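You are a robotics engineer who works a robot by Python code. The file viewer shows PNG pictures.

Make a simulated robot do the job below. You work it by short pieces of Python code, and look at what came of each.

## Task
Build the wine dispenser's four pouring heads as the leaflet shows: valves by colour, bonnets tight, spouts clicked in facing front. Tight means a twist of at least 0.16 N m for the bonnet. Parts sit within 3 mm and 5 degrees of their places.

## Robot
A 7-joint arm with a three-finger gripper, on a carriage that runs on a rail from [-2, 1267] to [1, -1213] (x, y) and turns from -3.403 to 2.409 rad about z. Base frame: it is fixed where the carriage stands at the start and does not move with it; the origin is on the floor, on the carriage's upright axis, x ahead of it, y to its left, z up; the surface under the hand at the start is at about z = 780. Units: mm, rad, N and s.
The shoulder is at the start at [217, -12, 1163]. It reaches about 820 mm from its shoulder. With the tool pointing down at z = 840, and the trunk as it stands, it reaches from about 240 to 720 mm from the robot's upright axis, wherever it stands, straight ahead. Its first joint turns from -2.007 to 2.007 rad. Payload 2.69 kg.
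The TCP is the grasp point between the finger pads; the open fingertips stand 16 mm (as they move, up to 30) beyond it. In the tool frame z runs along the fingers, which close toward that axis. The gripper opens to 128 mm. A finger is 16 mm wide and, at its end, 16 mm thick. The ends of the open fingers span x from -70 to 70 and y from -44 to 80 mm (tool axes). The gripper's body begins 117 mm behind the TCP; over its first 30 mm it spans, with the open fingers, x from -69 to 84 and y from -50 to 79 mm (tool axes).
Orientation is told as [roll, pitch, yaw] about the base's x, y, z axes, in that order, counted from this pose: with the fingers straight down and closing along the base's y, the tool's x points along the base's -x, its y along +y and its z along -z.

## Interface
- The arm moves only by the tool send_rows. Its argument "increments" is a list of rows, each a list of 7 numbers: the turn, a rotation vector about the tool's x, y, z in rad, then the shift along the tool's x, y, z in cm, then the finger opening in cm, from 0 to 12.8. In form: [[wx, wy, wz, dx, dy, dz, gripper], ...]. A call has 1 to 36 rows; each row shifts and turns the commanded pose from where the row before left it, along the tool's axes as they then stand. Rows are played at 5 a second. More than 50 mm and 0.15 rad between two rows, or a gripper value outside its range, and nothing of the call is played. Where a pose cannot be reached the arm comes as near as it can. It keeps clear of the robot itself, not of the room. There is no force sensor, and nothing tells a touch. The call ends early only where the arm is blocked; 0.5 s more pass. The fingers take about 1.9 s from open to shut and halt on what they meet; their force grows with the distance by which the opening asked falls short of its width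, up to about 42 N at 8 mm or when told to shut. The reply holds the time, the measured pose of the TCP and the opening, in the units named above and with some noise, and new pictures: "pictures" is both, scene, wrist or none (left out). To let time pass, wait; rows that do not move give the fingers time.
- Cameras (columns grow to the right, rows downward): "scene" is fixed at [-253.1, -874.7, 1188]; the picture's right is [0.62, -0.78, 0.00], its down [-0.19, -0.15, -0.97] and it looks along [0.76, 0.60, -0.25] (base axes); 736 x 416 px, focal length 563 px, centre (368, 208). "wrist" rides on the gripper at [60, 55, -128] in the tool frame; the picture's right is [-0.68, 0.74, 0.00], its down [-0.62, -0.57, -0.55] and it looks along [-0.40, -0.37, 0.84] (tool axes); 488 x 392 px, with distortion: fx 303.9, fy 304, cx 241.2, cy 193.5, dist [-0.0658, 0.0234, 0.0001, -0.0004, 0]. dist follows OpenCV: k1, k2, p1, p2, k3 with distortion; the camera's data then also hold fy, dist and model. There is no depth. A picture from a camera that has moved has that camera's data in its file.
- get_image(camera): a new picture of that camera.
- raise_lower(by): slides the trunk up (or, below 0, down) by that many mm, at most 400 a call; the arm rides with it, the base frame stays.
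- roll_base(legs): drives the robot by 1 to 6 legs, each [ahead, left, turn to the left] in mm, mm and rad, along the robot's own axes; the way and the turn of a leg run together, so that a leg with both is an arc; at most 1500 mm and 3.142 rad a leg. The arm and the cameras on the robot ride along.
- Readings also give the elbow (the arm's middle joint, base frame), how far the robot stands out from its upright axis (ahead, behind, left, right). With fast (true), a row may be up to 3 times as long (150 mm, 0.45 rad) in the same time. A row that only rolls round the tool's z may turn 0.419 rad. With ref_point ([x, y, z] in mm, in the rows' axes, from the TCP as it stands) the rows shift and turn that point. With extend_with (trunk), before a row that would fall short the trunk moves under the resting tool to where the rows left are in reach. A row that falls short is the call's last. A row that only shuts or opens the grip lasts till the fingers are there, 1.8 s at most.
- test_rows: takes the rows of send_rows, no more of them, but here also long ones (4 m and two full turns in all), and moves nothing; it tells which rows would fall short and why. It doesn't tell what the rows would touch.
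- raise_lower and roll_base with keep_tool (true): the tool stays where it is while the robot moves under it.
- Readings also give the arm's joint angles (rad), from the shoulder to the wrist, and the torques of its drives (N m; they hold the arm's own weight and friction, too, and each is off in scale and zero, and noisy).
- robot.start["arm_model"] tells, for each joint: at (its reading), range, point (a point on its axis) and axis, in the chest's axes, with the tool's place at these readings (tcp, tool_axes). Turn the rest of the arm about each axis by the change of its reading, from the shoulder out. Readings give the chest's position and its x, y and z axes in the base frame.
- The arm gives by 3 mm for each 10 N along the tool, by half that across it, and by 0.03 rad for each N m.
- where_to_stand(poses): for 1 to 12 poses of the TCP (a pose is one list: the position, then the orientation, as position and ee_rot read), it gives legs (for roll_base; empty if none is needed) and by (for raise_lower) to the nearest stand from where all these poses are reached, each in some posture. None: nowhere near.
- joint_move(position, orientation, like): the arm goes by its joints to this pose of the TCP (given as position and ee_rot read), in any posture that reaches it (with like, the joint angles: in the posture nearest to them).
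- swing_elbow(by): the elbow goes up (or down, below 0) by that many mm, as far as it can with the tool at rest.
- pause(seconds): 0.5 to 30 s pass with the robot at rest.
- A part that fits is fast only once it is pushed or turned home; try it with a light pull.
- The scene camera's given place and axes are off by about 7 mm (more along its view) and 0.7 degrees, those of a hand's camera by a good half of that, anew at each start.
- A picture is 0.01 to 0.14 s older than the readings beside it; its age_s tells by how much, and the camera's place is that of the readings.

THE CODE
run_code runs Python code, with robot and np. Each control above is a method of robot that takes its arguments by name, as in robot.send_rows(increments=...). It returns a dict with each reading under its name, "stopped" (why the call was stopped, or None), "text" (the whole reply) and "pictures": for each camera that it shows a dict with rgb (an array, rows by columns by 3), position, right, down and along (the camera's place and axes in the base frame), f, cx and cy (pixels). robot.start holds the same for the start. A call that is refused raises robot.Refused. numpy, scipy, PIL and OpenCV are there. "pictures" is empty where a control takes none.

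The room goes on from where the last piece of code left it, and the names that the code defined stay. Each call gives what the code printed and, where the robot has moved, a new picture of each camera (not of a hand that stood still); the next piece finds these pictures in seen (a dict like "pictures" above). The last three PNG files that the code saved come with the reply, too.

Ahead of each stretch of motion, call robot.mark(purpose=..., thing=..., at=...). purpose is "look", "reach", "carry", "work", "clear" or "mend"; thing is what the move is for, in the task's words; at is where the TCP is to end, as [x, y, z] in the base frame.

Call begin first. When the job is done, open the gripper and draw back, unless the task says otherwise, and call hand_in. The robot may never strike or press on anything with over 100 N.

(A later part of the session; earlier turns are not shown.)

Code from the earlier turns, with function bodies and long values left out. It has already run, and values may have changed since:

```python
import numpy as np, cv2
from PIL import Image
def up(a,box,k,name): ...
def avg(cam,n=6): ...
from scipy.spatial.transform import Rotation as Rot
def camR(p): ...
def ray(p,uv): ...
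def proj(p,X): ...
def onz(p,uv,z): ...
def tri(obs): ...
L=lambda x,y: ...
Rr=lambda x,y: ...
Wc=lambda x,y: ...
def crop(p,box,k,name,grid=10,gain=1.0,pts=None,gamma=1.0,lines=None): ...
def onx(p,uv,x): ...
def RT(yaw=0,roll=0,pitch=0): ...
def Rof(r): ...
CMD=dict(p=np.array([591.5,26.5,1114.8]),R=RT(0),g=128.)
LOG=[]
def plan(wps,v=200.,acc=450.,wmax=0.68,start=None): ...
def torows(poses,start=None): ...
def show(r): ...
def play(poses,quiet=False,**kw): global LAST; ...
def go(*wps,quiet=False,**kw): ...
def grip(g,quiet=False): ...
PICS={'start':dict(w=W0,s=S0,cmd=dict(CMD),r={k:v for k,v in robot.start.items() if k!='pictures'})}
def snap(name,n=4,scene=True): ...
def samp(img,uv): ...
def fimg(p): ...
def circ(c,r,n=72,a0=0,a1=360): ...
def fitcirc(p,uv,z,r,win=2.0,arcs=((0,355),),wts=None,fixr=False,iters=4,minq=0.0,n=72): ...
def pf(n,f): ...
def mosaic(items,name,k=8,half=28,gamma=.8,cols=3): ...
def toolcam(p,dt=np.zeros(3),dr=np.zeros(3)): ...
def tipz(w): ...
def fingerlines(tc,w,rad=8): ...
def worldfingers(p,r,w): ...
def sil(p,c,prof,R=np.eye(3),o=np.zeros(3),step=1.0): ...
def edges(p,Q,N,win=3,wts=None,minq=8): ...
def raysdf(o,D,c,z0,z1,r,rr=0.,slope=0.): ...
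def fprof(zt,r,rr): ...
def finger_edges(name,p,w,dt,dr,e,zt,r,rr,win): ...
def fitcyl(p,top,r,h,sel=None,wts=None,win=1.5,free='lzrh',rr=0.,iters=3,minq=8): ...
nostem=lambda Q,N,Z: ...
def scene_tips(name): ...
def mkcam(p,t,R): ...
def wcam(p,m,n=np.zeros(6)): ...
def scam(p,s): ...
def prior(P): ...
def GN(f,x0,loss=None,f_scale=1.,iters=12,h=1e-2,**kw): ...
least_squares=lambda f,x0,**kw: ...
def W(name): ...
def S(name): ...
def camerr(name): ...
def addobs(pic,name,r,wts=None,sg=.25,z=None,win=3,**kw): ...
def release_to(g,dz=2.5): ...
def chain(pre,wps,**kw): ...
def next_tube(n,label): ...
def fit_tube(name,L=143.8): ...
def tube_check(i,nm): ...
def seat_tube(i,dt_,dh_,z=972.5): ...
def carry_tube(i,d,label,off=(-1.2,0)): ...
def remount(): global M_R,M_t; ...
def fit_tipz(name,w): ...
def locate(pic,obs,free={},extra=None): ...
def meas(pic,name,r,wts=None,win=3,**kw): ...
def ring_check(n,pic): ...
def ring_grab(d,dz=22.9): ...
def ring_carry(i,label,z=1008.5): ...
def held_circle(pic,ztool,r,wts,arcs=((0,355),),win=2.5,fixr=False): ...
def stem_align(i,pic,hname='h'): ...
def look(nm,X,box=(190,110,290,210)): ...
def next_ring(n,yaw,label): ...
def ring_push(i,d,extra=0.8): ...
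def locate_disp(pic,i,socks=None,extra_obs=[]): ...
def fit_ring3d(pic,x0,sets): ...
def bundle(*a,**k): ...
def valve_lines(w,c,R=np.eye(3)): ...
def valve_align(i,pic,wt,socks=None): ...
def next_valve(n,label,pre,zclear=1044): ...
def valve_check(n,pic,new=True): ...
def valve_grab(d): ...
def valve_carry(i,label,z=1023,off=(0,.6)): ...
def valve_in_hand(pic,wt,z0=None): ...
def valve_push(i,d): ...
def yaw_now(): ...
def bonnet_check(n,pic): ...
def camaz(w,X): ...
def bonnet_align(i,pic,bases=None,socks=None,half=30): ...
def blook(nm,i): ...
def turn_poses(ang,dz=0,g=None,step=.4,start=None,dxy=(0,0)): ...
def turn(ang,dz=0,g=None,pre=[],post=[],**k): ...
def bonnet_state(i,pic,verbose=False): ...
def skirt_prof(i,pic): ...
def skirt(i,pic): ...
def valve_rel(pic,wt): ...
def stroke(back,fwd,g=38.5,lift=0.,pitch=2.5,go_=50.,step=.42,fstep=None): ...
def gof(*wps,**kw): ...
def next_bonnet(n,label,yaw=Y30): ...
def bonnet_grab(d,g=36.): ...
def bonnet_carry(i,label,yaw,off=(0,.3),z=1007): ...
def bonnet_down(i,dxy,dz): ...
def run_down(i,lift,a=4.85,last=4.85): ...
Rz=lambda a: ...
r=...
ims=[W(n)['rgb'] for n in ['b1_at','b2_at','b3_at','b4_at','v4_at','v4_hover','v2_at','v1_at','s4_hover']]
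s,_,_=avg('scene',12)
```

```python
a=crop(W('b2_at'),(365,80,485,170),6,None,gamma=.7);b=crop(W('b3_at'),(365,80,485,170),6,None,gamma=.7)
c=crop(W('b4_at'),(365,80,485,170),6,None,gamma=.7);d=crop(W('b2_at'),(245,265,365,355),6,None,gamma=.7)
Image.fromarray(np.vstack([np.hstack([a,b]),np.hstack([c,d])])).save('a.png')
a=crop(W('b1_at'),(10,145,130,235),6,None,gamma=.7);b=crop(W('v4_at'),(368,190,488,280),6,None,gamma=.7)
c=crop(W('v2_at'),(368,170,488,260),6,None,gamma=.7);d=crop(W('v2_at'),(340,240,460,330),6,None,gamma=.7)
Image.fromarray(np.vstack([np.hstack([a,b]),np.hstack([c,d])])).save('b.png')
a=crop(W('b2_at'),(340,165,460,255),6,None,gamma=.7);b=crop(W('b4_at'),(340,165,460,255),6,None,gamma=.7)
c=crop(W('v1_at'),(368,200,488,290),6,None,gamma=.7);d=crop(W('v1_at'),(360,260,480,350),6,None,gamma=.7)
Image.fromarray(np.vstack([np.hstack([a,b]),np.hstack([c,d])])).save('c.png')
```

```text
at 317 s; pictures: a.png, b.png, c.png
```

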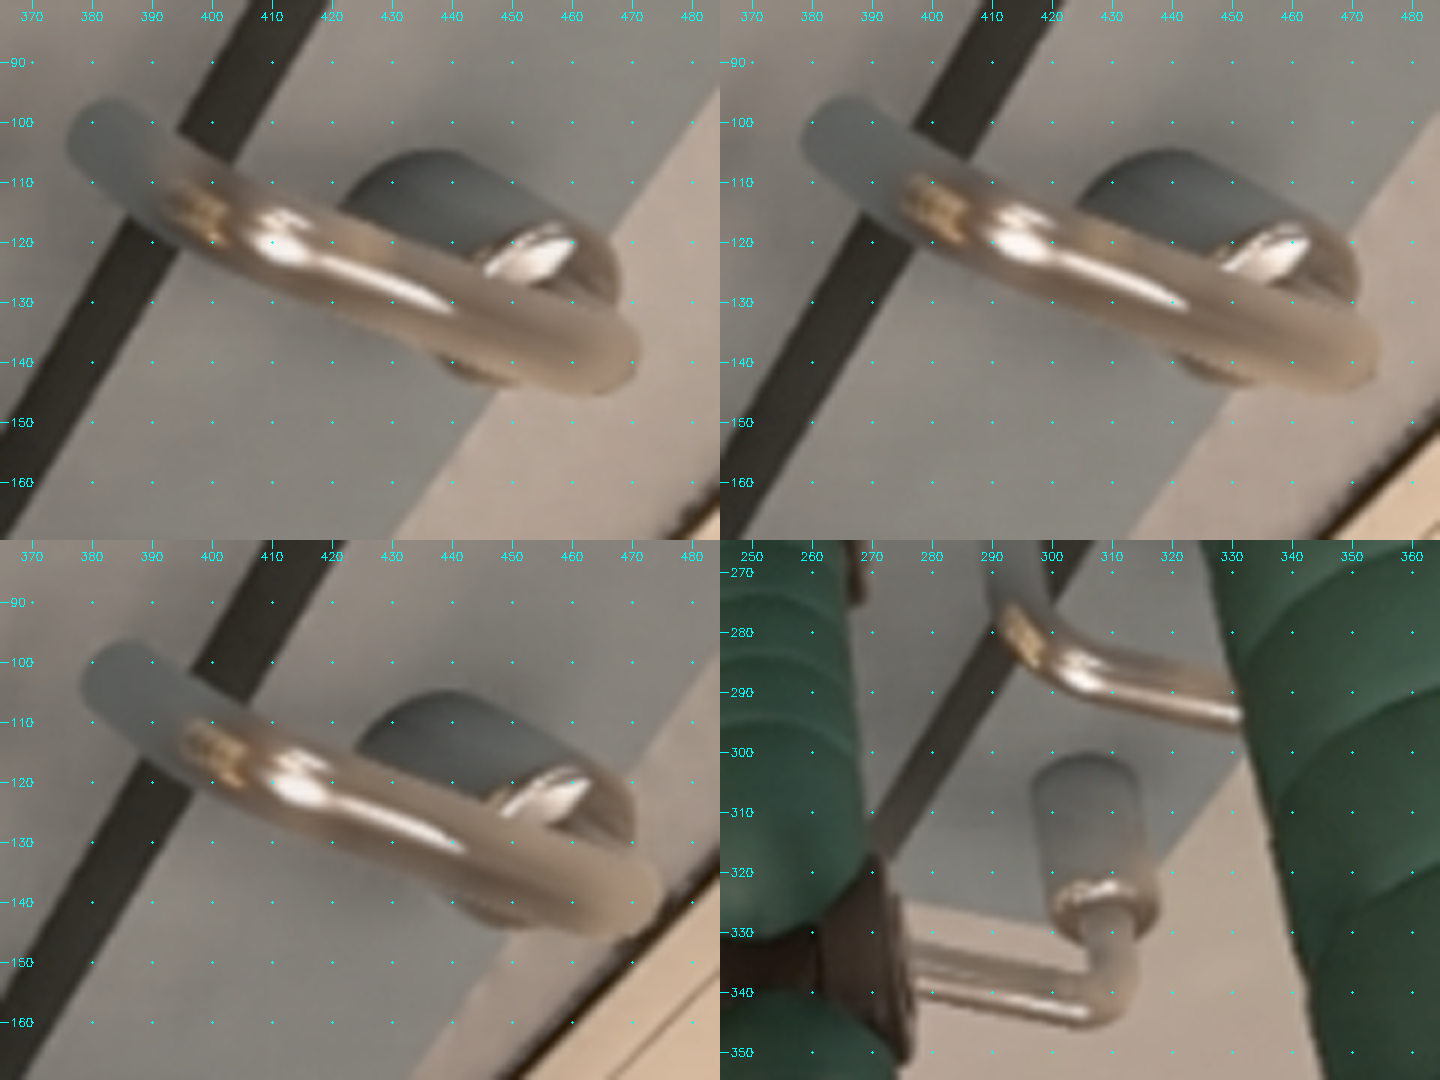

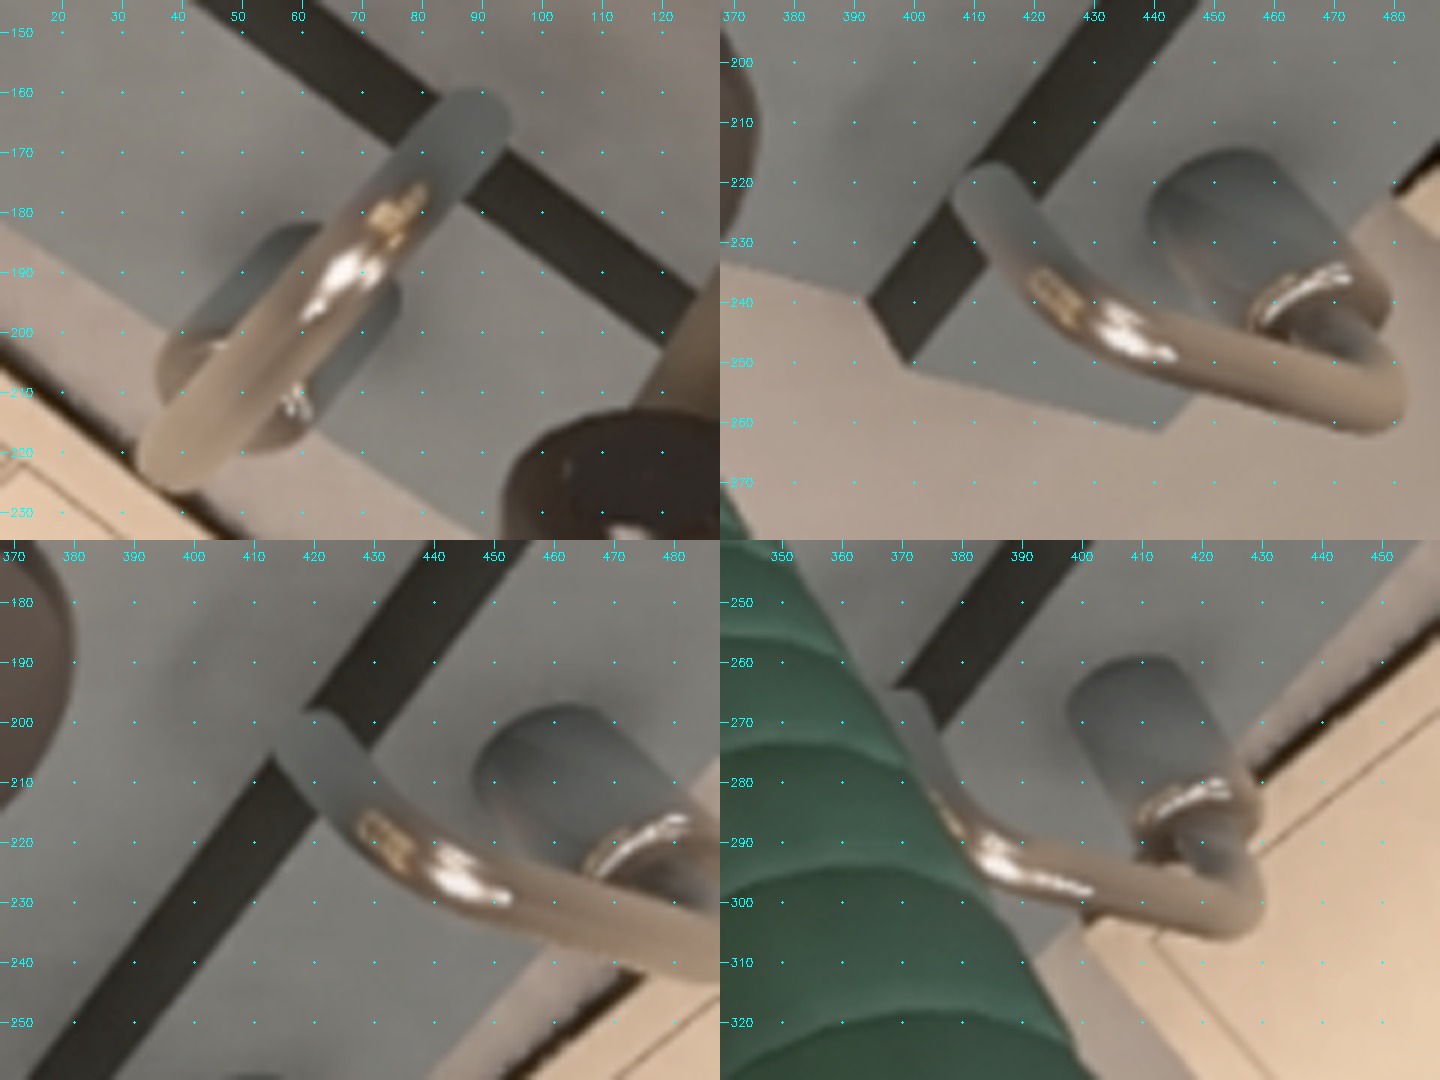

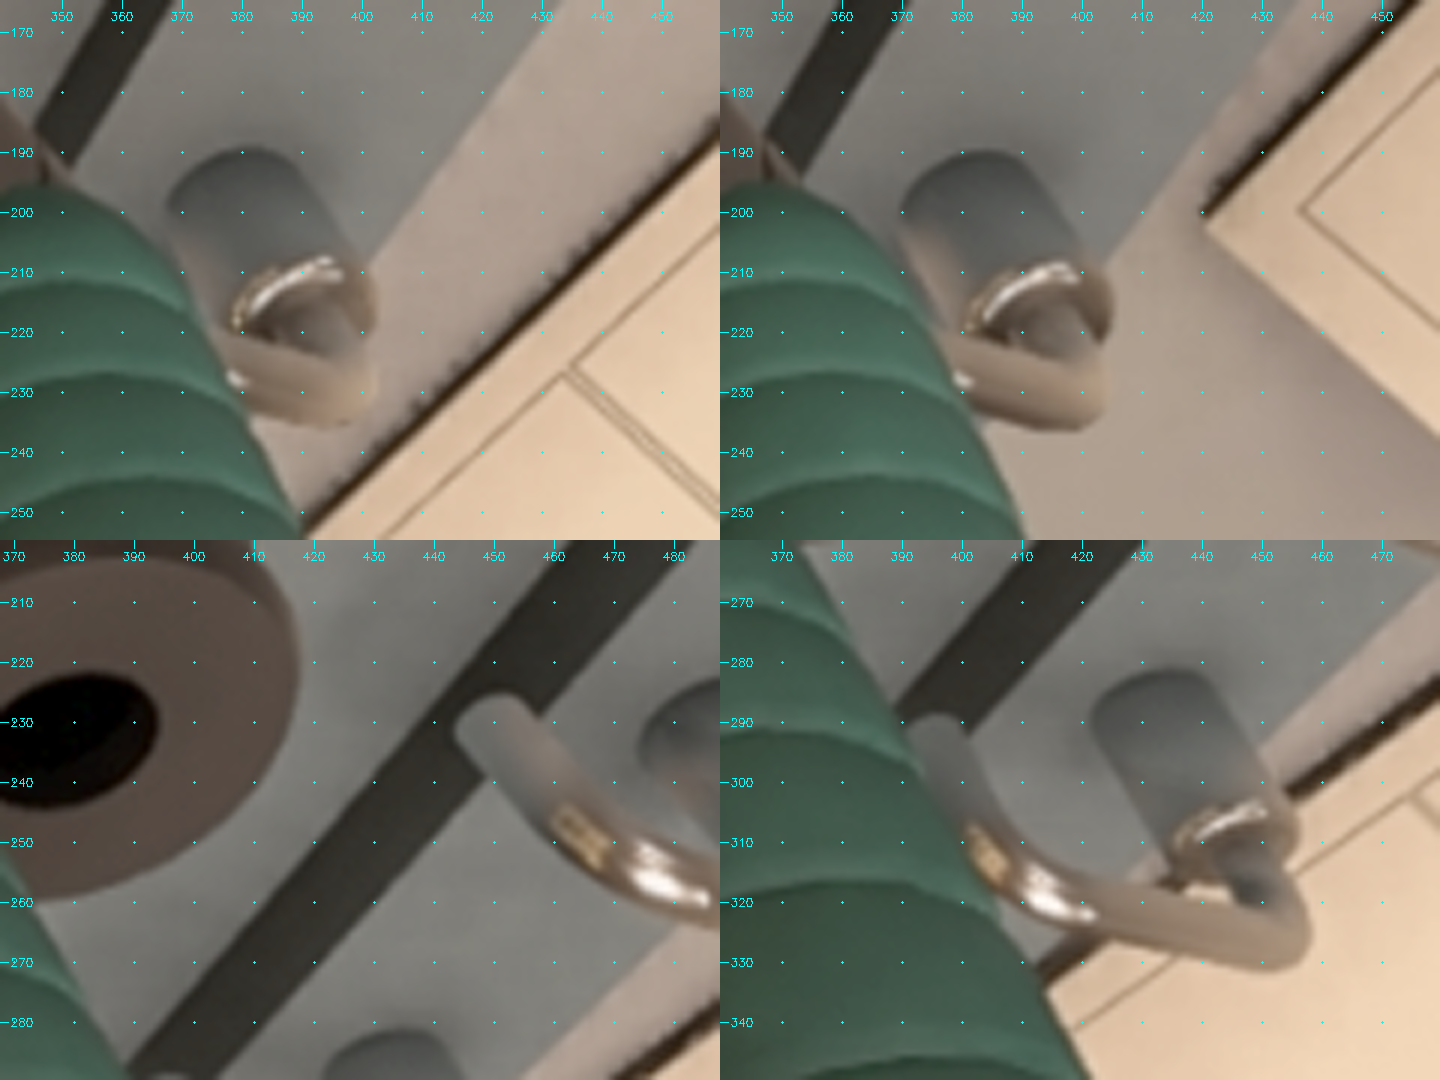

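```python
print('base3',tri([(W('b4_at'),np.array([439,118.])),(W('v2_at'),np.array([409.5,268.]))]))
print('base4',tri([(W('b4_at'),np.array([382,201.])),(W('v4_at'),np.array([452,226.])),(W('b2_at'),np.array([305.5,306.]))]))
print('top4',tri([(W('b4_at'),np.array([393,217.])),(W('v4_at'),np.array([468,243.])),(W('b2_at'),np.array([309,326.]))]))
print('elbow4',tri([(W('b4_at'),np.array([398,230.5])),(W('v4_at'),np.array([476.5,255.5])),(W('b2_at'),np.array([309.5,341.]))]))
print('tip2',tri([(W('b3_at'),np.array([385,102.])),(W('b1_at'),np.array([88,165.])),(W('v2_at'),np.array([419.5,204.]))]))
print('bend2',tri([(W('b3_at'),np.array([411,119.])),(W('b1_at'),np.array([70,187.])),(W('v2_at'),np.array([440,225.]))]))
```

```text
base3 (array([ 560.14, -581.22,  805.12]), [array([-0.04, -0.  ]), array([0.03, 0.01])])
base4 (array([ 563.01, -643.12,  800.85]), [array([ 0.63, -0.15]), array([-1.88, -1.77]), array([0.7 , 1.68])])
top4 (array([ 561.48, -642.03,  820.94]), [array([0.9, 0.1]), array([-1.5 , -1.33]), array([0.24, 1.05])])
elbow4 (array([ 559.36, -642.67,  833.6 ]), [array([ 1.17, -0.3 ]), array([-1.06, -0.11]), array([-0.17,  0.3 ])])
tip2 (array([ 518.15, -522.05,  818.49]), [array([0.59, 0.66]), array([ 0.89, -0.06]), array([-0.3 ,  0.15])])
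bend2 (array([ 522.68, -522.29,  836.67]), [array([-1.07, -0.79]), array([-0.81, -0.43]), array([1.25, 0.08])])
at 317 s; pictures: none, as the robot has not moved
```

```python
from skimage import measure as _m if False else None
```

```text
Traceback (most recent call last):
  File "code106", line 1
    from skimage import measure as _m if False else None
                                      ^^
SyntaxError: invalid syntax
at 317 s; pictures: none, as the robot has not moved
```

```python
import contourpy
```

```text
Traceback (most recent call last):
  File "code107", line 1, in <module>
    import contourpy
ModuleNotFoundError: No module named 'contourpy'
at 317 s; pictures: none, as the robot has not moved
```

```python
SP=dict(rb=7.5,hb=20.,rr=1.5,rt=3.5,h1=35.,h2=35.,L=42.,h3=16.,r1=5.,r2=12.)
def sp_line(m):
    P=[np.array([0,0,m['hb']-2.]),np.array([0,0,m['h1']]),np.array([-m['L'],0,m['h2']]),np.array([-m['L'],0,m['h3']])]
    out=[P[0]]
    for i,r in ((1,m['r1']),(2,m['r2'])):
        a=P[i-1]-P[i];a/=np.linalg.norm(a);b=P[i+1]-P[i];b/=np.linalg.norm(b)
        A=P[i]+a*r;Bq=P[i]+b*r
        for t in np.linspace(0,1,9):
            w=.7071;out.append(((1-t)**2*A+2*w*t*(1-t)*P[i]+t*t*Bq)/((1-t)**2+2*w*t*(1-t)+t*t))
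    out.append(P[3]);return np.array(out)
def rayseg(o,D,A,Bq):
    u=Bq-A;w=A-o
    up=u-(D@u)[:,None]*D;wp=w-(D@w)[:,None]*D
    s=np.clip(-(up*wp).sum(1)/np.maximum((up*up).sum(1),1e-9),0,1)
    return np.linalg.norm(wp+s[:,None]*up,axis=1)
def sp_parts(m,o,D):
    C=sp_line(m)
    d=np.min([rayseg(o,D,C[i],C[i+1]) for i in range(len(C)-2)],0)-m['rt']
    e=raysdf(o,D,C[-1],C[-1][2],C[-2][2],m['rt'],.3)
    b=np.minimum(raysdf(o,D,[0,0,0],0,m['hb'],m['rb'],m['rr']),raysdf(o,D,[0,0,0],0,m['hb']-5,m['rb'],.3))
    return np.minimum(d,e),b
def sp_sdf(m,o,D): return np.minimum(*sp_parts(m,o,D))
def sp_outline(p,m,c,R,step=.8):
    """outline pixels + normals"""
    o=R.T@(p['position']-c);C=sp_line(m)
    s=np.r_[0,np.cumsum(np.linalg.norm(np.diff(C,axis=0),axis=1))];mmpx=np.linalg.norm(o)/p['f'] if 'f' in p else np.linalg.norm(o)/304
    t=np.arange(0,s[-1],step*mmpx);X=np.c_[[np.interp(t,s,C[:,k]) for k in range(3)]].T
    T=np.gradient(X,axis=0);n=np.cross(T,X-o);n/=np.linalg.norm(n,axis=1)[:,None]
    Qs=[];Ns=[];K_=[]
    for sg in (1,-1):
        Y=X+sg*m['rt']*n;q=proj(p,Y@R.T+c);tq=np.gradient(q,axis=0);nn=np.c_[tq[:,1],-tq[:,0]];nn/=np.maximum(np.linalg.norm(nn,axis=1),1e-9)[:,None]
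        nn*=np.sign(((proj(p,(Y+sg*n)@R.T+c)-q)*nn).sum(1))[:,None];Qs.append(q);Ns.append(nn);K_.append(np.zeros(len(q)))
    q,nn,Z=sil(p,C[-1],[(C[-1][2],m['rt']),(C[-1][2]+3,m['rt'])],R,c,step);k=Z<C[-1][2]+.1;Qs.append(q[k]);Ns.append(nn[k]);K_.append(np.zeros(k.sum()))
    q,nn,Z=sil(p,[0,0],[(0,m['rb'])]+[(m['hb']-m['rr']+m['rr']*np.sin(a),m['rb']-m['rr']+m['rr']*np.cos(a)) for a in (0,.4,.8,1.2,1.57)],R,c,step);Qs.append(q);Ns.append(nn);K_.append(np.ones(len(q)))
    Q=np.vstack(Qs);N=np.vstack(Ns);K_=np.concatenate(K_)
    ok=(sp_sdf(m,o,ray(p,Q)@R)>-.15)&(sp_sdf(m,o,ray(p,Q+2*N)@R)>mmpx*1.2)
    return Q[ok],N[ok],K_[ok]
def notfinger(p,Q,N):
    img=fimg(p);ok=np.ones(len(Q),bool)
    for s_ in (-3,0,3):
        v=samp(img,Q+s_*N);ok&=~((v[:,1]>v[:,0]*1.17+2)&(v[:,1]>v[:,2]*1.08))
    return ok
def Rz(a): return Rot.from_rotvec([0,0,a]).as_matrix()
SPOS={j:np.array([561.,-462-60.*(j-1),802.,0.]) for j in (1,2,3,4)}
VIEWS=[('b2_at',1),('b2_at',2),('b2_at',3),('b2_at',4),('b3_at',2),('b3_at',3),('b3_at',4),('b4_at',3),('b4_at',4),('b1_at',2),('b1_at',1),('v4_at',4),('v2_at',2),('v2_at',3),('v1_at',1),('v1_at',2)]
def show_sp(views,name,k=5,half=56,cols=3):
    it=[]
    for pic,j in views:
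        p=W(pic) if pic!='scn' else S(pic);x=SPOS[j];Q,N,_=sp_outline(p,SP,x[:3],Rz(x[3]),step=1.5)
        it.append((p,np.clip(proj(p,x[:3]+[-18,0,20]),[0,0],[p['rgb'].shape[1]-1,p['rgb'].shape[0]-1]),[np.array([q,q+.15*n]) for q,n in zip(Q,N)]))
    mosaic(it,name,k=k,half=half,gamma=.7,cols=cols)
show_sp([('b2_at',1),('b2_at',4),('b4_at',4),('b1_at',2),('v4_at',4),('v1_at',2)],'a.png',k=4,half=60)
```

```text
at 317 s; pictures: a.png
```

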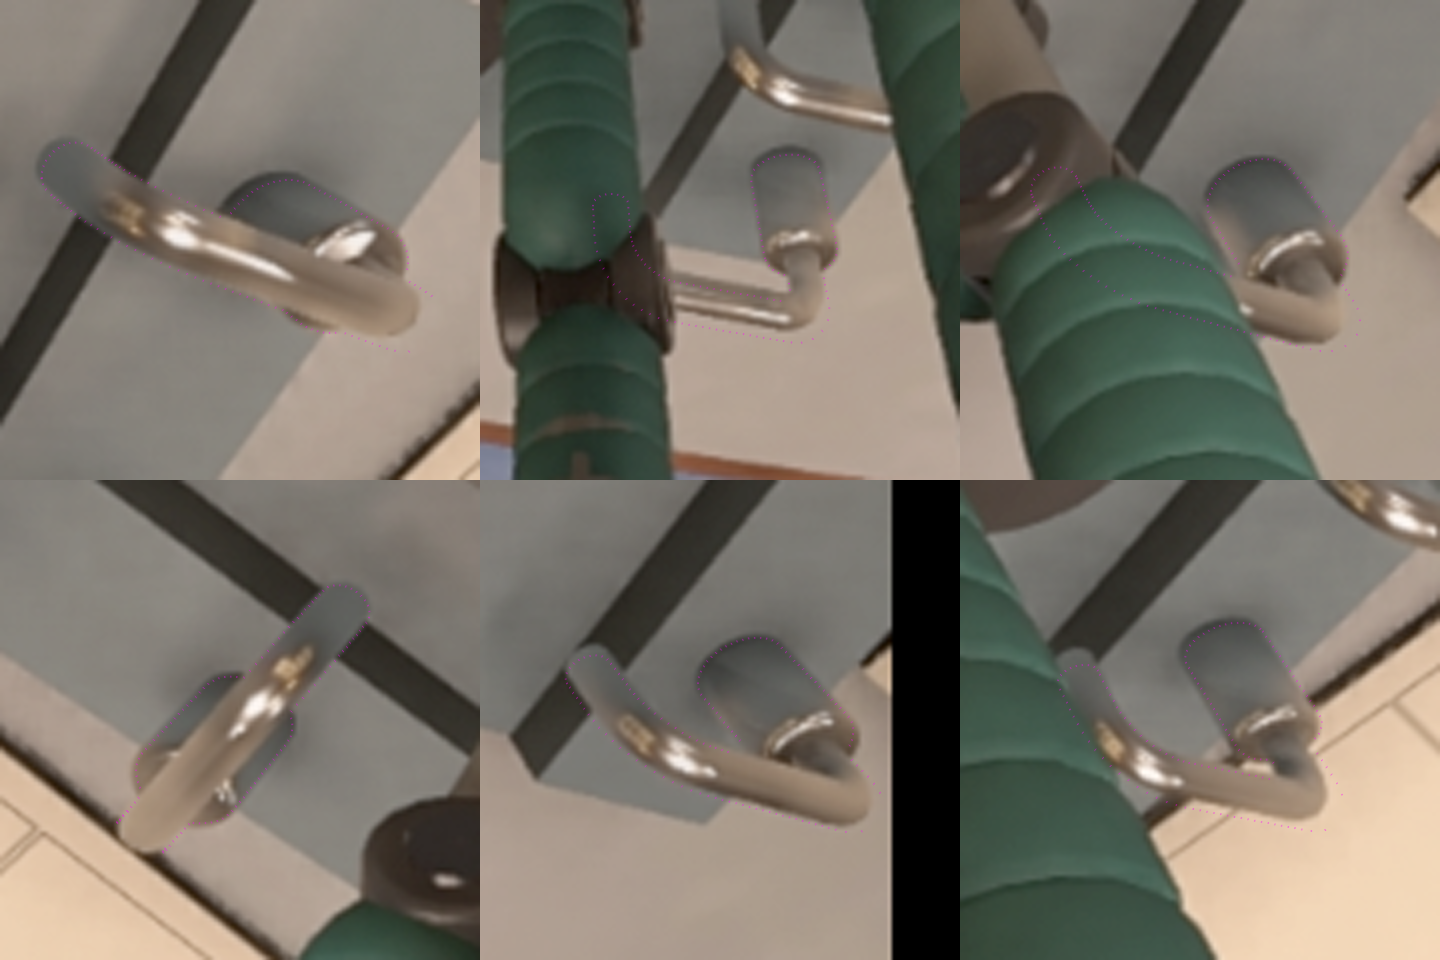

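```python
import time
SP.update(h1=32.,h2=35.,rb=7.8)
keys=['rb','hb','rr','rt','h1','h2','L','h3','r1','r2']
def fit_all(win):
    data=[]
    for pic,j in VIEWS:
        p=W(pic);x=SPOS[j];Q,N,_=sp_outline(p,SP,x[:3]+OFF.get(pic,0),Rz(x[3]),step=1.6)
        k=notfinger(p,Q,N);Q,N=Q[k],N[k]
        if len(Q)<10: continue
        E,ok=edges(p,Q,N,win,None,7);E=E[ok]
        if len(E)>10: data.append((pic,j,p['position'],ray(p,E)))
    pics=sorted({d[0] for d in data})
    x0=np.r_[[SP[k] for k in keys],SPOS[1][2],np.concatenate([SPOS[j][[0,1,3]]*[1,1,40] for j in (1,2,3,4)]),np.concatenate([OFF.get(q,np.zeros(3)) for q in pics])]
    def un(x):
        m=dict(zip(keys,x[:10]));P={j:np.array([x[11+3*(j-1)],x[12+3*(j-1)],x[10],x[13+3*(j-1)]/40]) for j in (1,2,3,4)}
        return m,P,{q:x[23+3*i:26+3*i] for i,q in enumerate(pics)}
    def f(x):
        m,P,O=un(x);o=[]
        for pic,j,c,D in data:
            R=Rz(P[j][3]);o.append(sp_sdf(m,R.T@(c-P[j][:3]-O[pic]),D@R))
        o.append(x[23:]/.6*.6);o.append([(x[2]-1.5)*.3])
        return np.concatenate(o)
    ob=GN(f,x0,loss='s',f_scale=.15,iters=4,h=.03)
    m,P,O=un(ob.x);SP.update(m);SPOS.update(P);OFF.update(O)
    print('med',np.median(np.abs(ob.fun)),len(ob.fun),{k:round(v,2) for k,v in SP.items()})
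    for j in P: print(j,P[j][:3],'%.3f'%P[j][3])
OFF={}
t=time.time();fit_all(3.);print(time.time()-t)
```

```text
med 0.10110448862487198 1362 {'rb': np.float64(7.84), 'hb': np.float64(23.76), 'rr': np.float64(5.27), 'rt': np.float64(3.33), 'h1': np.float64(34.83), 'h2': np.float64(34.05), 'L': np.float64(40.05), 'h3': np.float64(13.13), 'r1': np.float64(7.85), 'r2': np.float64(8.17)}
1 [ 559.23 -462.53  802.11] 0.008
2 [ 559.4  -522.2   802.11] 0.002
3 [ 559.62 -581.72  802.11] -0.000
4 [ 559.74 -641.03  802.11] 0.003
18.505438089370728
at 317 s; pictures: none, as the robot has not moved
```

```python
SP.update(rr=2.,hb=22)
fit_all(2.);fit_all(1.3);print({k:v.round(2) for k,v in OFF.items()})
def show_sp(views,name,k=5,half=56,cols=3):
    it=[]
    for pic,j in views:
        p=W(pic) if pic!='scn' else S(pic);x=SPOS[j];Q,N,_=sp_outline(p,SP,x[:3]+OFF.get(pic,0),Rz(x[3]),step=1.)
        it.append((p,np.clip(proj(p,x[:3]+[-18,0,20]),[0,0],[p['rgb'].shape[1]-1,p['rgb'].shape[0]-1]),[np.array([q+.3*np.array([n[1],-n[0]]),q-.3*np.array([n[1],-n[0]])]) for q,n in zip(Q,N)]))
    mosaic(it,name,k=k,half=half,gamma=.7,cols=cols)
show_sp([('b2_at',1),('b2_at',4),('b4_at',4),('b1_at',2),('v4_at',4),('v1_at',2)],'a.png',k=5,half=50)
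show_sp([('scn',1),('scn',2),('scn',3),('scn',4)],'b.png',k=14,half=18,cols=2)
```

```text
med 0.08654351218888062 1379 {'rb': np.float64(7.88), 'hb': np.float64(23.59), 'rr': np.float64(4.99), 'rt': np.float64(3.37), 'h1': np.float64(34.97), 'h2': np.float64(34.1), 'L': np.float64(40.16), 'h3': np.float64(13.05), 'r1': np.float64(8.03), 'r2': np.float64(8.16)}
1 [ 559.72 -462.42  801.56] 0.007
2 [ 559.93 -522.27  801.56] 0.002
3 [ 560.13 -581.93  801.56] 0.001
4 [ 560.26 -641.53  801.56] 0.002
med 0.08097163685734482 1386 {'rb': np.float64(7.91), 'hb': np.float64(23.46), 'rr': np.float64(4.85), 'rt': np.float64(3.39), 'h1': np.float64(35.09), 'h2': np.float64(34.16), 'L': np.float64(40.27), 'h3': np.float64(13.12), 'r1': np.float64(8.19), 'r2': np.float64(8.23)}
1 [ 560.02 -462.35  801.21] 0.007
2 [ 560.26 -522.26  801.21] 0.002
3 [ 560.47 -582.05  801.21] 0.001
4 [ 560.6  -641.8   801.21] 0.001
{'b1_at': array([ 0.75,  0.15, -0.01]), 'b2_at': array([ 0.04,  0.57, -0.63]), 'b3_at': array([-0.36, -0.08, -0.17]), 'b4_at': array([-0.15, -0.31,  0.37]), 'v1_at': array([-0.39,  0.42, -0.14]), 'v2_at': array([ 0.39, -0.5 ,  0.11]), 'v4_at': array([ 0.06, -0.03,  0.54])}
at 317 s; pictures: a.png, b.png
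```

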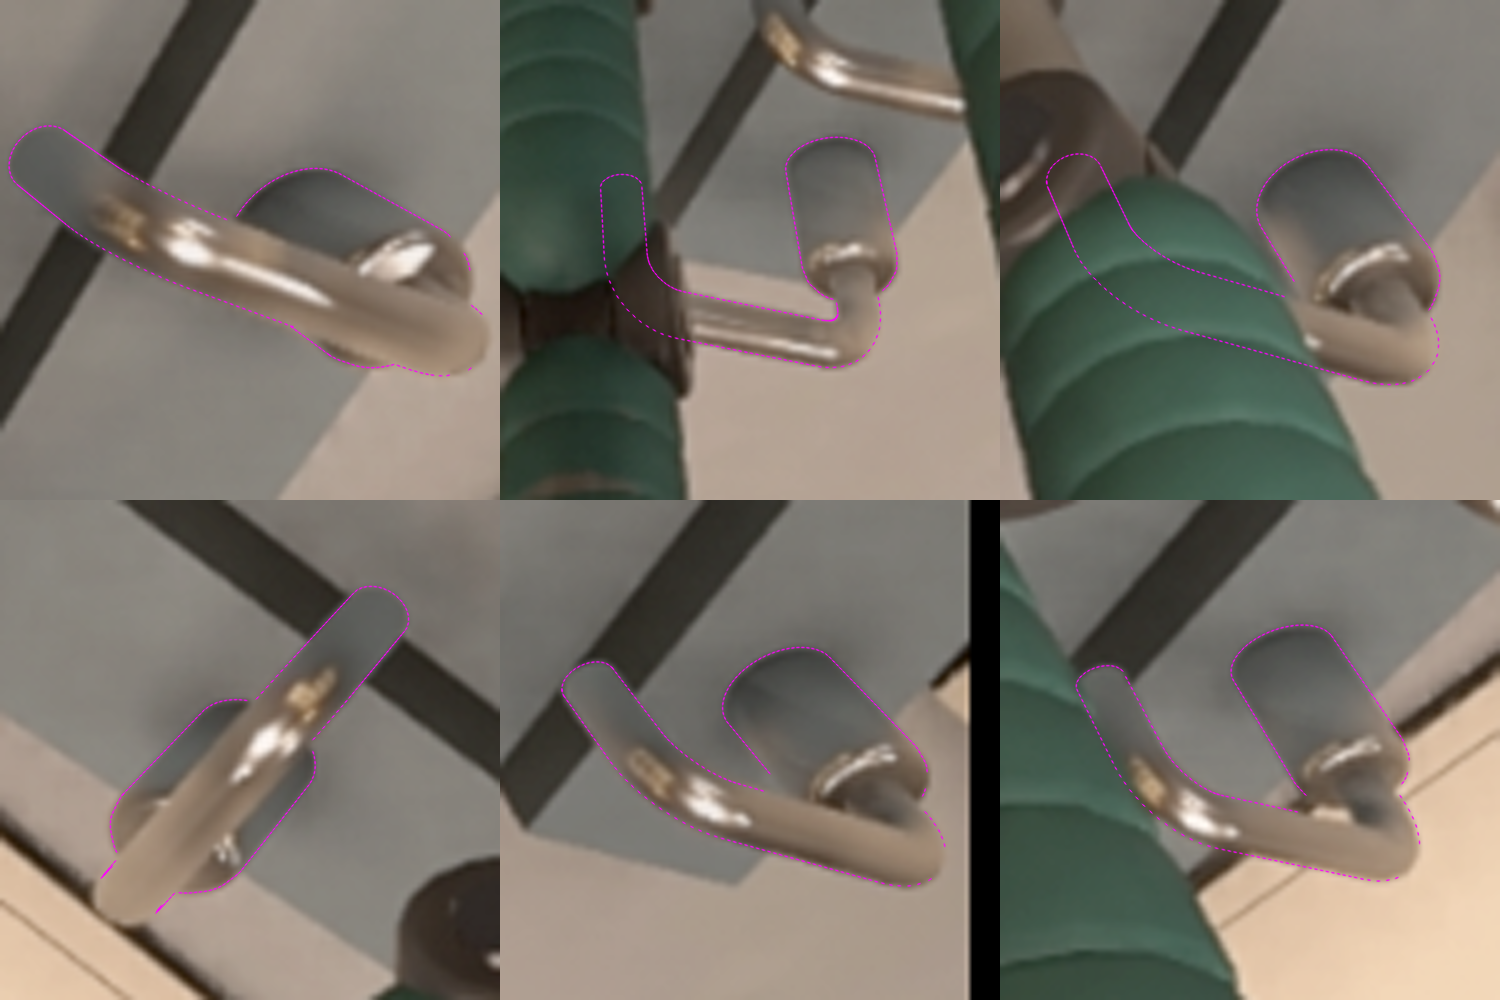

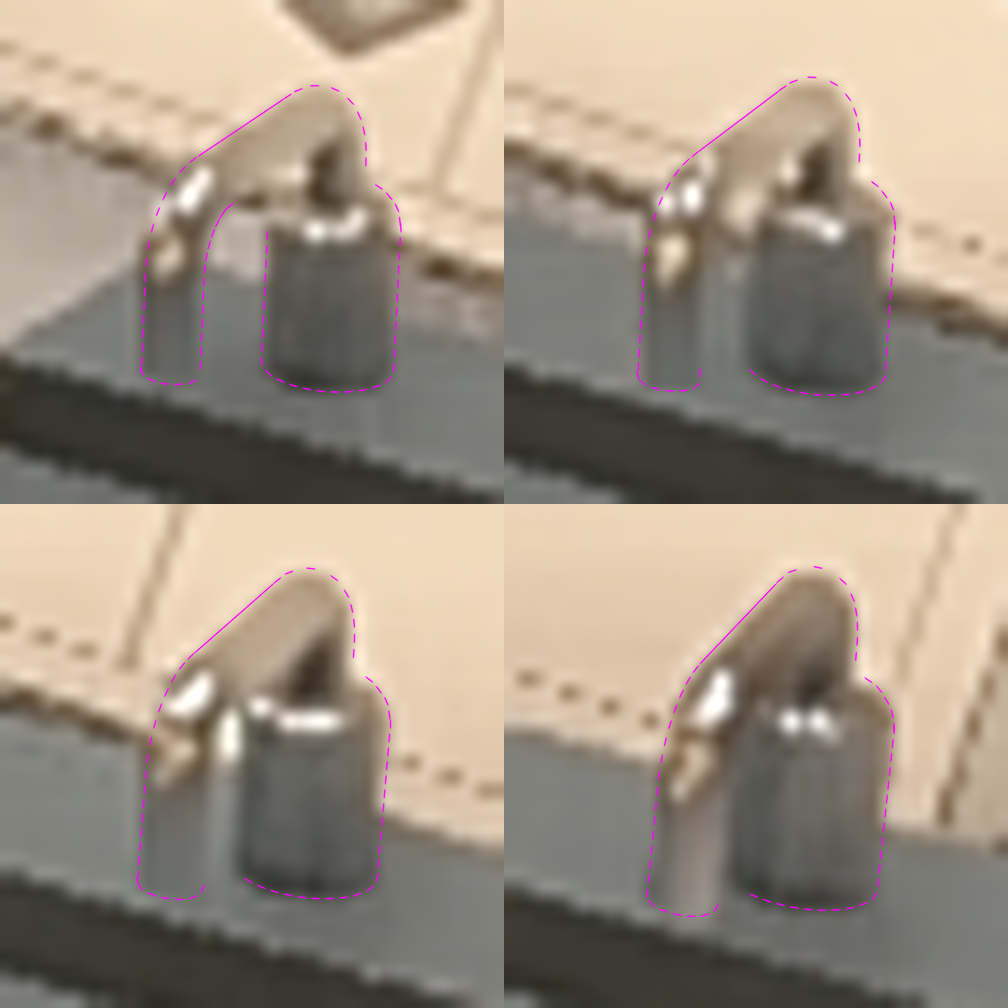

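```python
s=S('scn')
Image.fromarray(crop(s,(400,115,670,335),5,None,gamma=1.0)).save('a.png')
w=W('b4_at');print('corner',onz(w,np.array([420.,202]),781.),onz(w,np.array([459.,162]),781.))
w=W('b2_at');print('edge',onz(w,np.array([390.,253]),781.),onz(w,np.array([459.,185]),781.))
w=W('b1_at');print('edge',onz(w,np.array([10.,200.5]),781.),onz(w,np.array([50.,233]),781.))
Image.fromarray(crop(W('s4_hover'),(0,0,488,392),3,None,grid=20)).save('b.png')
```

```text
corner [ 606.79 -644.67  781.  ] [ 613.09 -606.44  781.  ]
edge [ 615.72 -576.81  781.  ] [ 626.83 -500.81  781.  ]
edge [ 618.97 -546.75  781.  ] [ 625.67 -509.3   781.  ]
at 317 s; pictures: a.png, b.png
```

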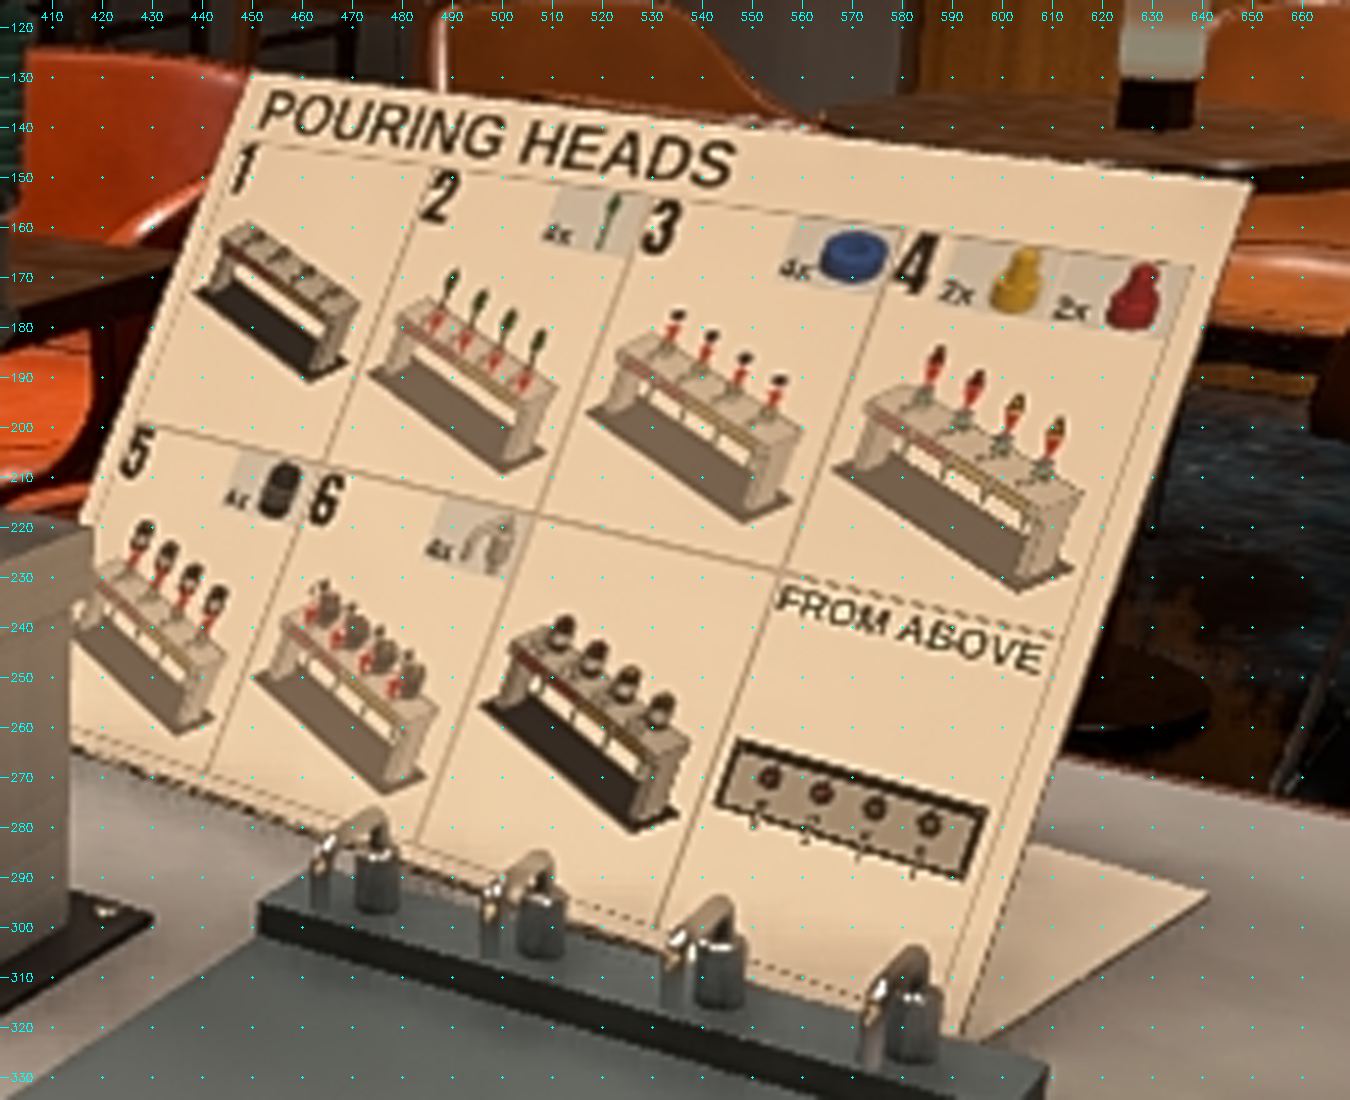

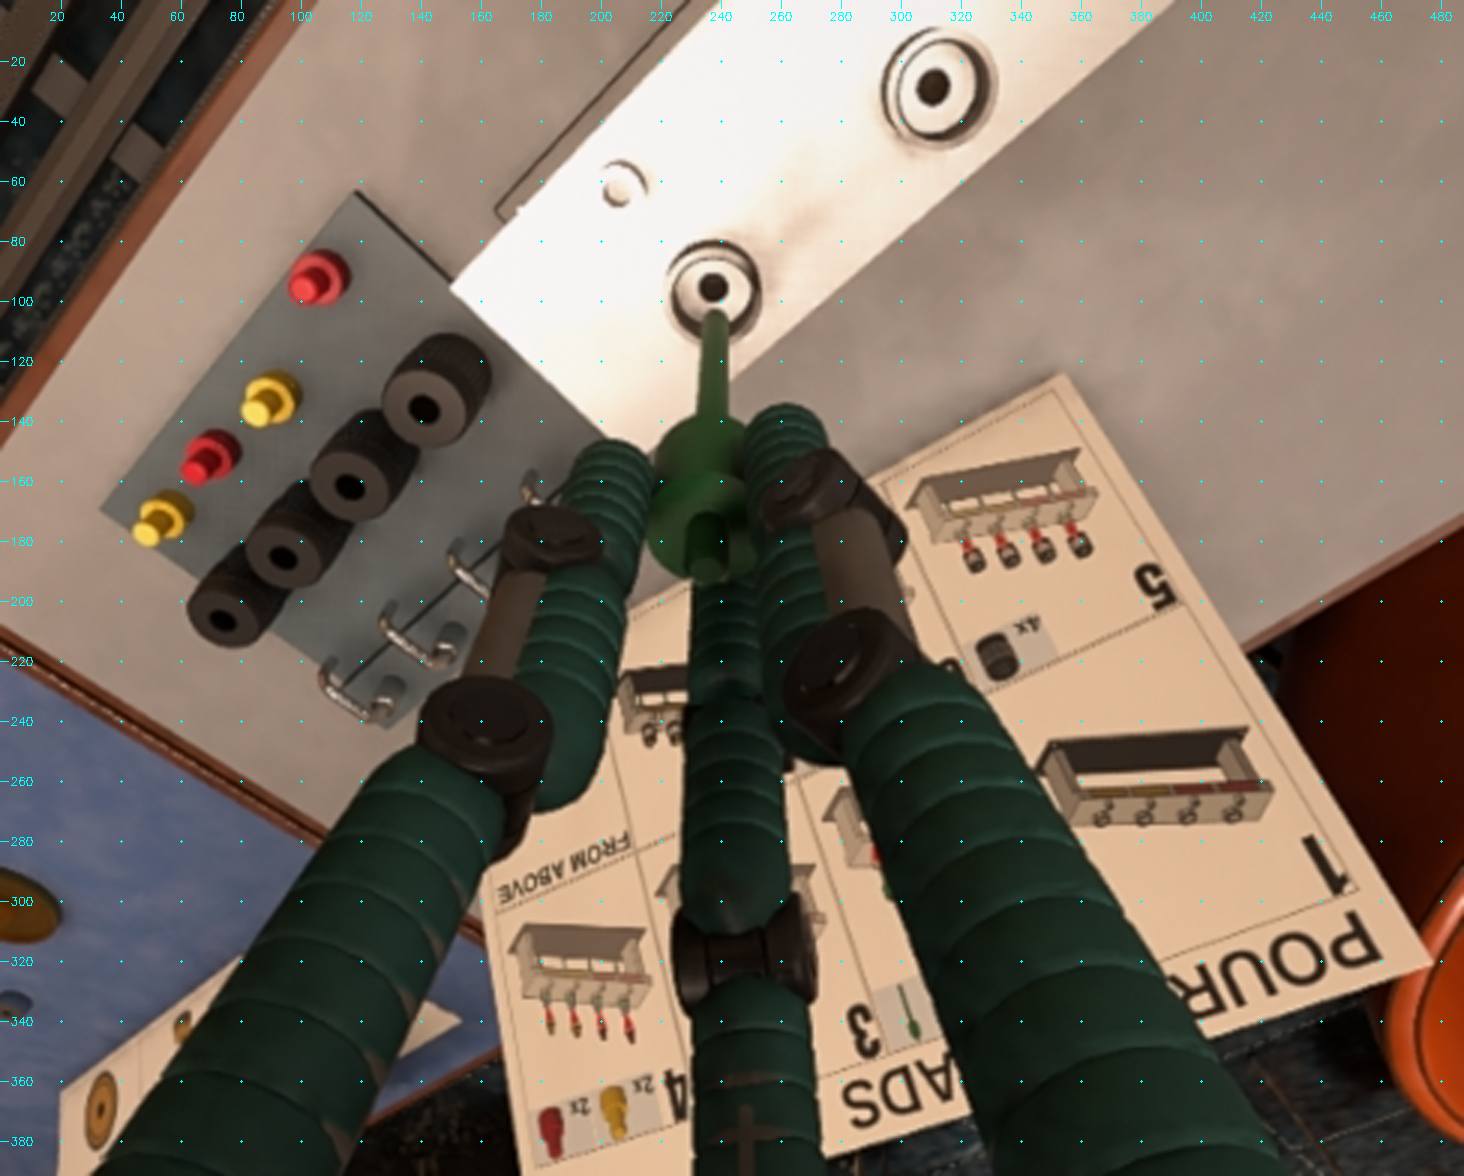

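```python
print(tri([(S('scn'),np.array([449.5,129.])),(W('s4_hover'),np.array([478,321.]))]))
YS=np.pi/3; HOFF=9.18*np.array([np.cos(np.radians(150)),np.sin(np.radians(150)),0])
SPOS[1][:3]=[560.3,-462.3,801.1];SPOS[2][:3]=[560.5,-522.2,801.1];SPOS[3][:3]=[560.6,-582.1,801.1];SPOS[4][:3]=[560.8,-642.0,801.1]
g1=SPOS[1][:3]+HOFF;print(g1,CMD['yaw'],[ (w,round(float(tipz(w)),1)) for w in (13,20,28,36)])
p0=CMD['p'].copy()
pre=[(p0+[0,0,2.],CMD['R'],52.),(p0+[0,0,3.5],CMD['R'],52.)]
wps=[dict(p=[p0[0],p0[1],1032],R=RT(-2.6),v=150,r=18),
     dict(p=[520,-385,1040],R=RT(-1.3),g=36,r=40),
     dict(p=[g1[0],g1[1],960],R=RT(0.3),r=40),
     dict(p=[g1[0],g1[1],872],R=RT(YS),r=10),
     dict(p=[g1[0],g1[1],834.5],v=60)]
ps=chain(pre,wps,wmax=1.25);print(len(ps))
for p,R,g in ps: print(p.round(1),round(float(np.arctan2(R[0,1]*-1,R[1,1])),2),g)
print(robot.test_rows(increments=torows(ps))['text'])
```

```text
(array([ 818.71, -252.24, 1044.91]), [array([ 0.3 , -0.38]), array([-0.15, -1.  ])])
[ 552.35 -457.71  801.1 ] -2.8999999999999995 [(13, 28.3), (20, 29.0), (28, 29.5), (36, 29.9)]
23
[ 491.1 -307.4  987.2] -2.9 52.0
[ 491.1 -307.4  988.7] -2.9 52.0
[ 491.1 -307.4 1000.5] -2.82 52.0
[ 492.4 -310.9 1027. ] -2.62 52.0
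[ 496.  -320.6 1033.1] -2.39 36
[ 501.3 -335.  1034.8] -2.14 36
[ 506.8 -349.7 1036.3] -1.89 36
[ 512.4 -364.4 1036.2] -1.64 36
[ 518.1 -378.9 1033.1] -1.4 36
[ 523.3 -391.7 1027.3] -1.15 36
[ 528.1 -403.2 1019.1] -0.9 36
[ 533.1 -414.5 1007.6] -0.65 36
[ 538.1 -425.7  995.2] -0.4 36
[ 543.  -436.7  982.8] -0.16 36
[ 546.8 -445.2  970.1] 0.09 36
[ 549.8 -451.9  955.4] 0.33 36
[ 552.3 -457.5  926.8] 0.58 36
[ 552.3 -457.7  897.9] 0.83 36
[ 552.3 -457.7  877.6] 1.01 36
[ 552.3 -457.7  867.3] 1.05 36
[ 552.3 -457.7  855.5] 1.05 36
[ 552.3 -457.7  843.6] 1.05 36
[ 552.3 -457.7  834.5] 1.05 36
every row is in reach
at 317 s; pictures: scene, wrist
```

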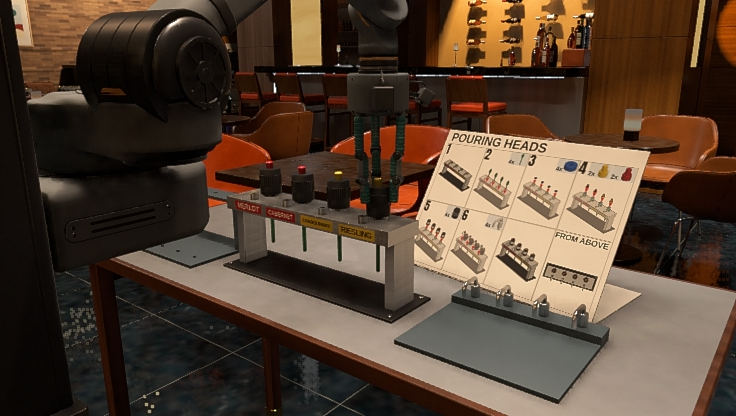

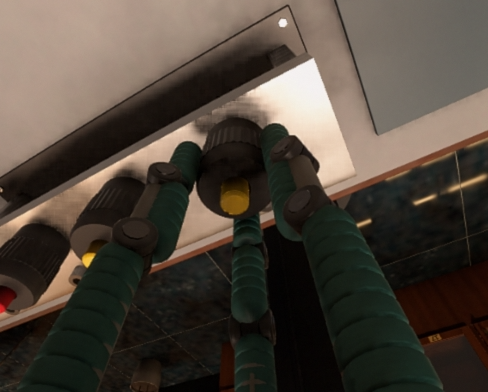

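```python
wps=[dict(p=[p0[0],p0[1],1042],R=RT(-2.5),v=150,r=16),
     dict(p=[520,-385,1044],R=RT(-1.3),g=36,r=40),
     dict(p=[g1[0],g1[1],960],R=RT(0.3),r=40),
     dict(p=[g1[0],g1[1],874],R=RT(YS),r=10),
     dict(p=[g1[0],g1[1],835],v=55)]
ps=chain(pre,wps,wmax=1.25)
robot.mark(purpose='reach',thing='first spout',at=[float(g1[0]),float(g1[1]),835])
r=play(ps,fast=True);CMD['yaw']=YS
look('p1_at',SPOS[1][:3]+[0,0,20],box=(170,80,310,220))
```

```text
t 322.5 pos [551.3, -456.7, 837.8] err [-1.05  1.01  2.8 ] roterr(mrad) [4. 2. 3.] w 36.6 stop None 
   q [1.365, -1.222, 1.159, 1.211, -0.234, 0.904, -1.435] tau [-0.34, -0.03, -21.61, -4.39, -0.03, 0.09, 0.04] chestz 1176.1
p1_at cam-implied tcp - cmd [-0.72 -0.05  3.65] rot [2.4 0.5 3.6]
at 323 s; pictures: scene, wrist, a.png
```

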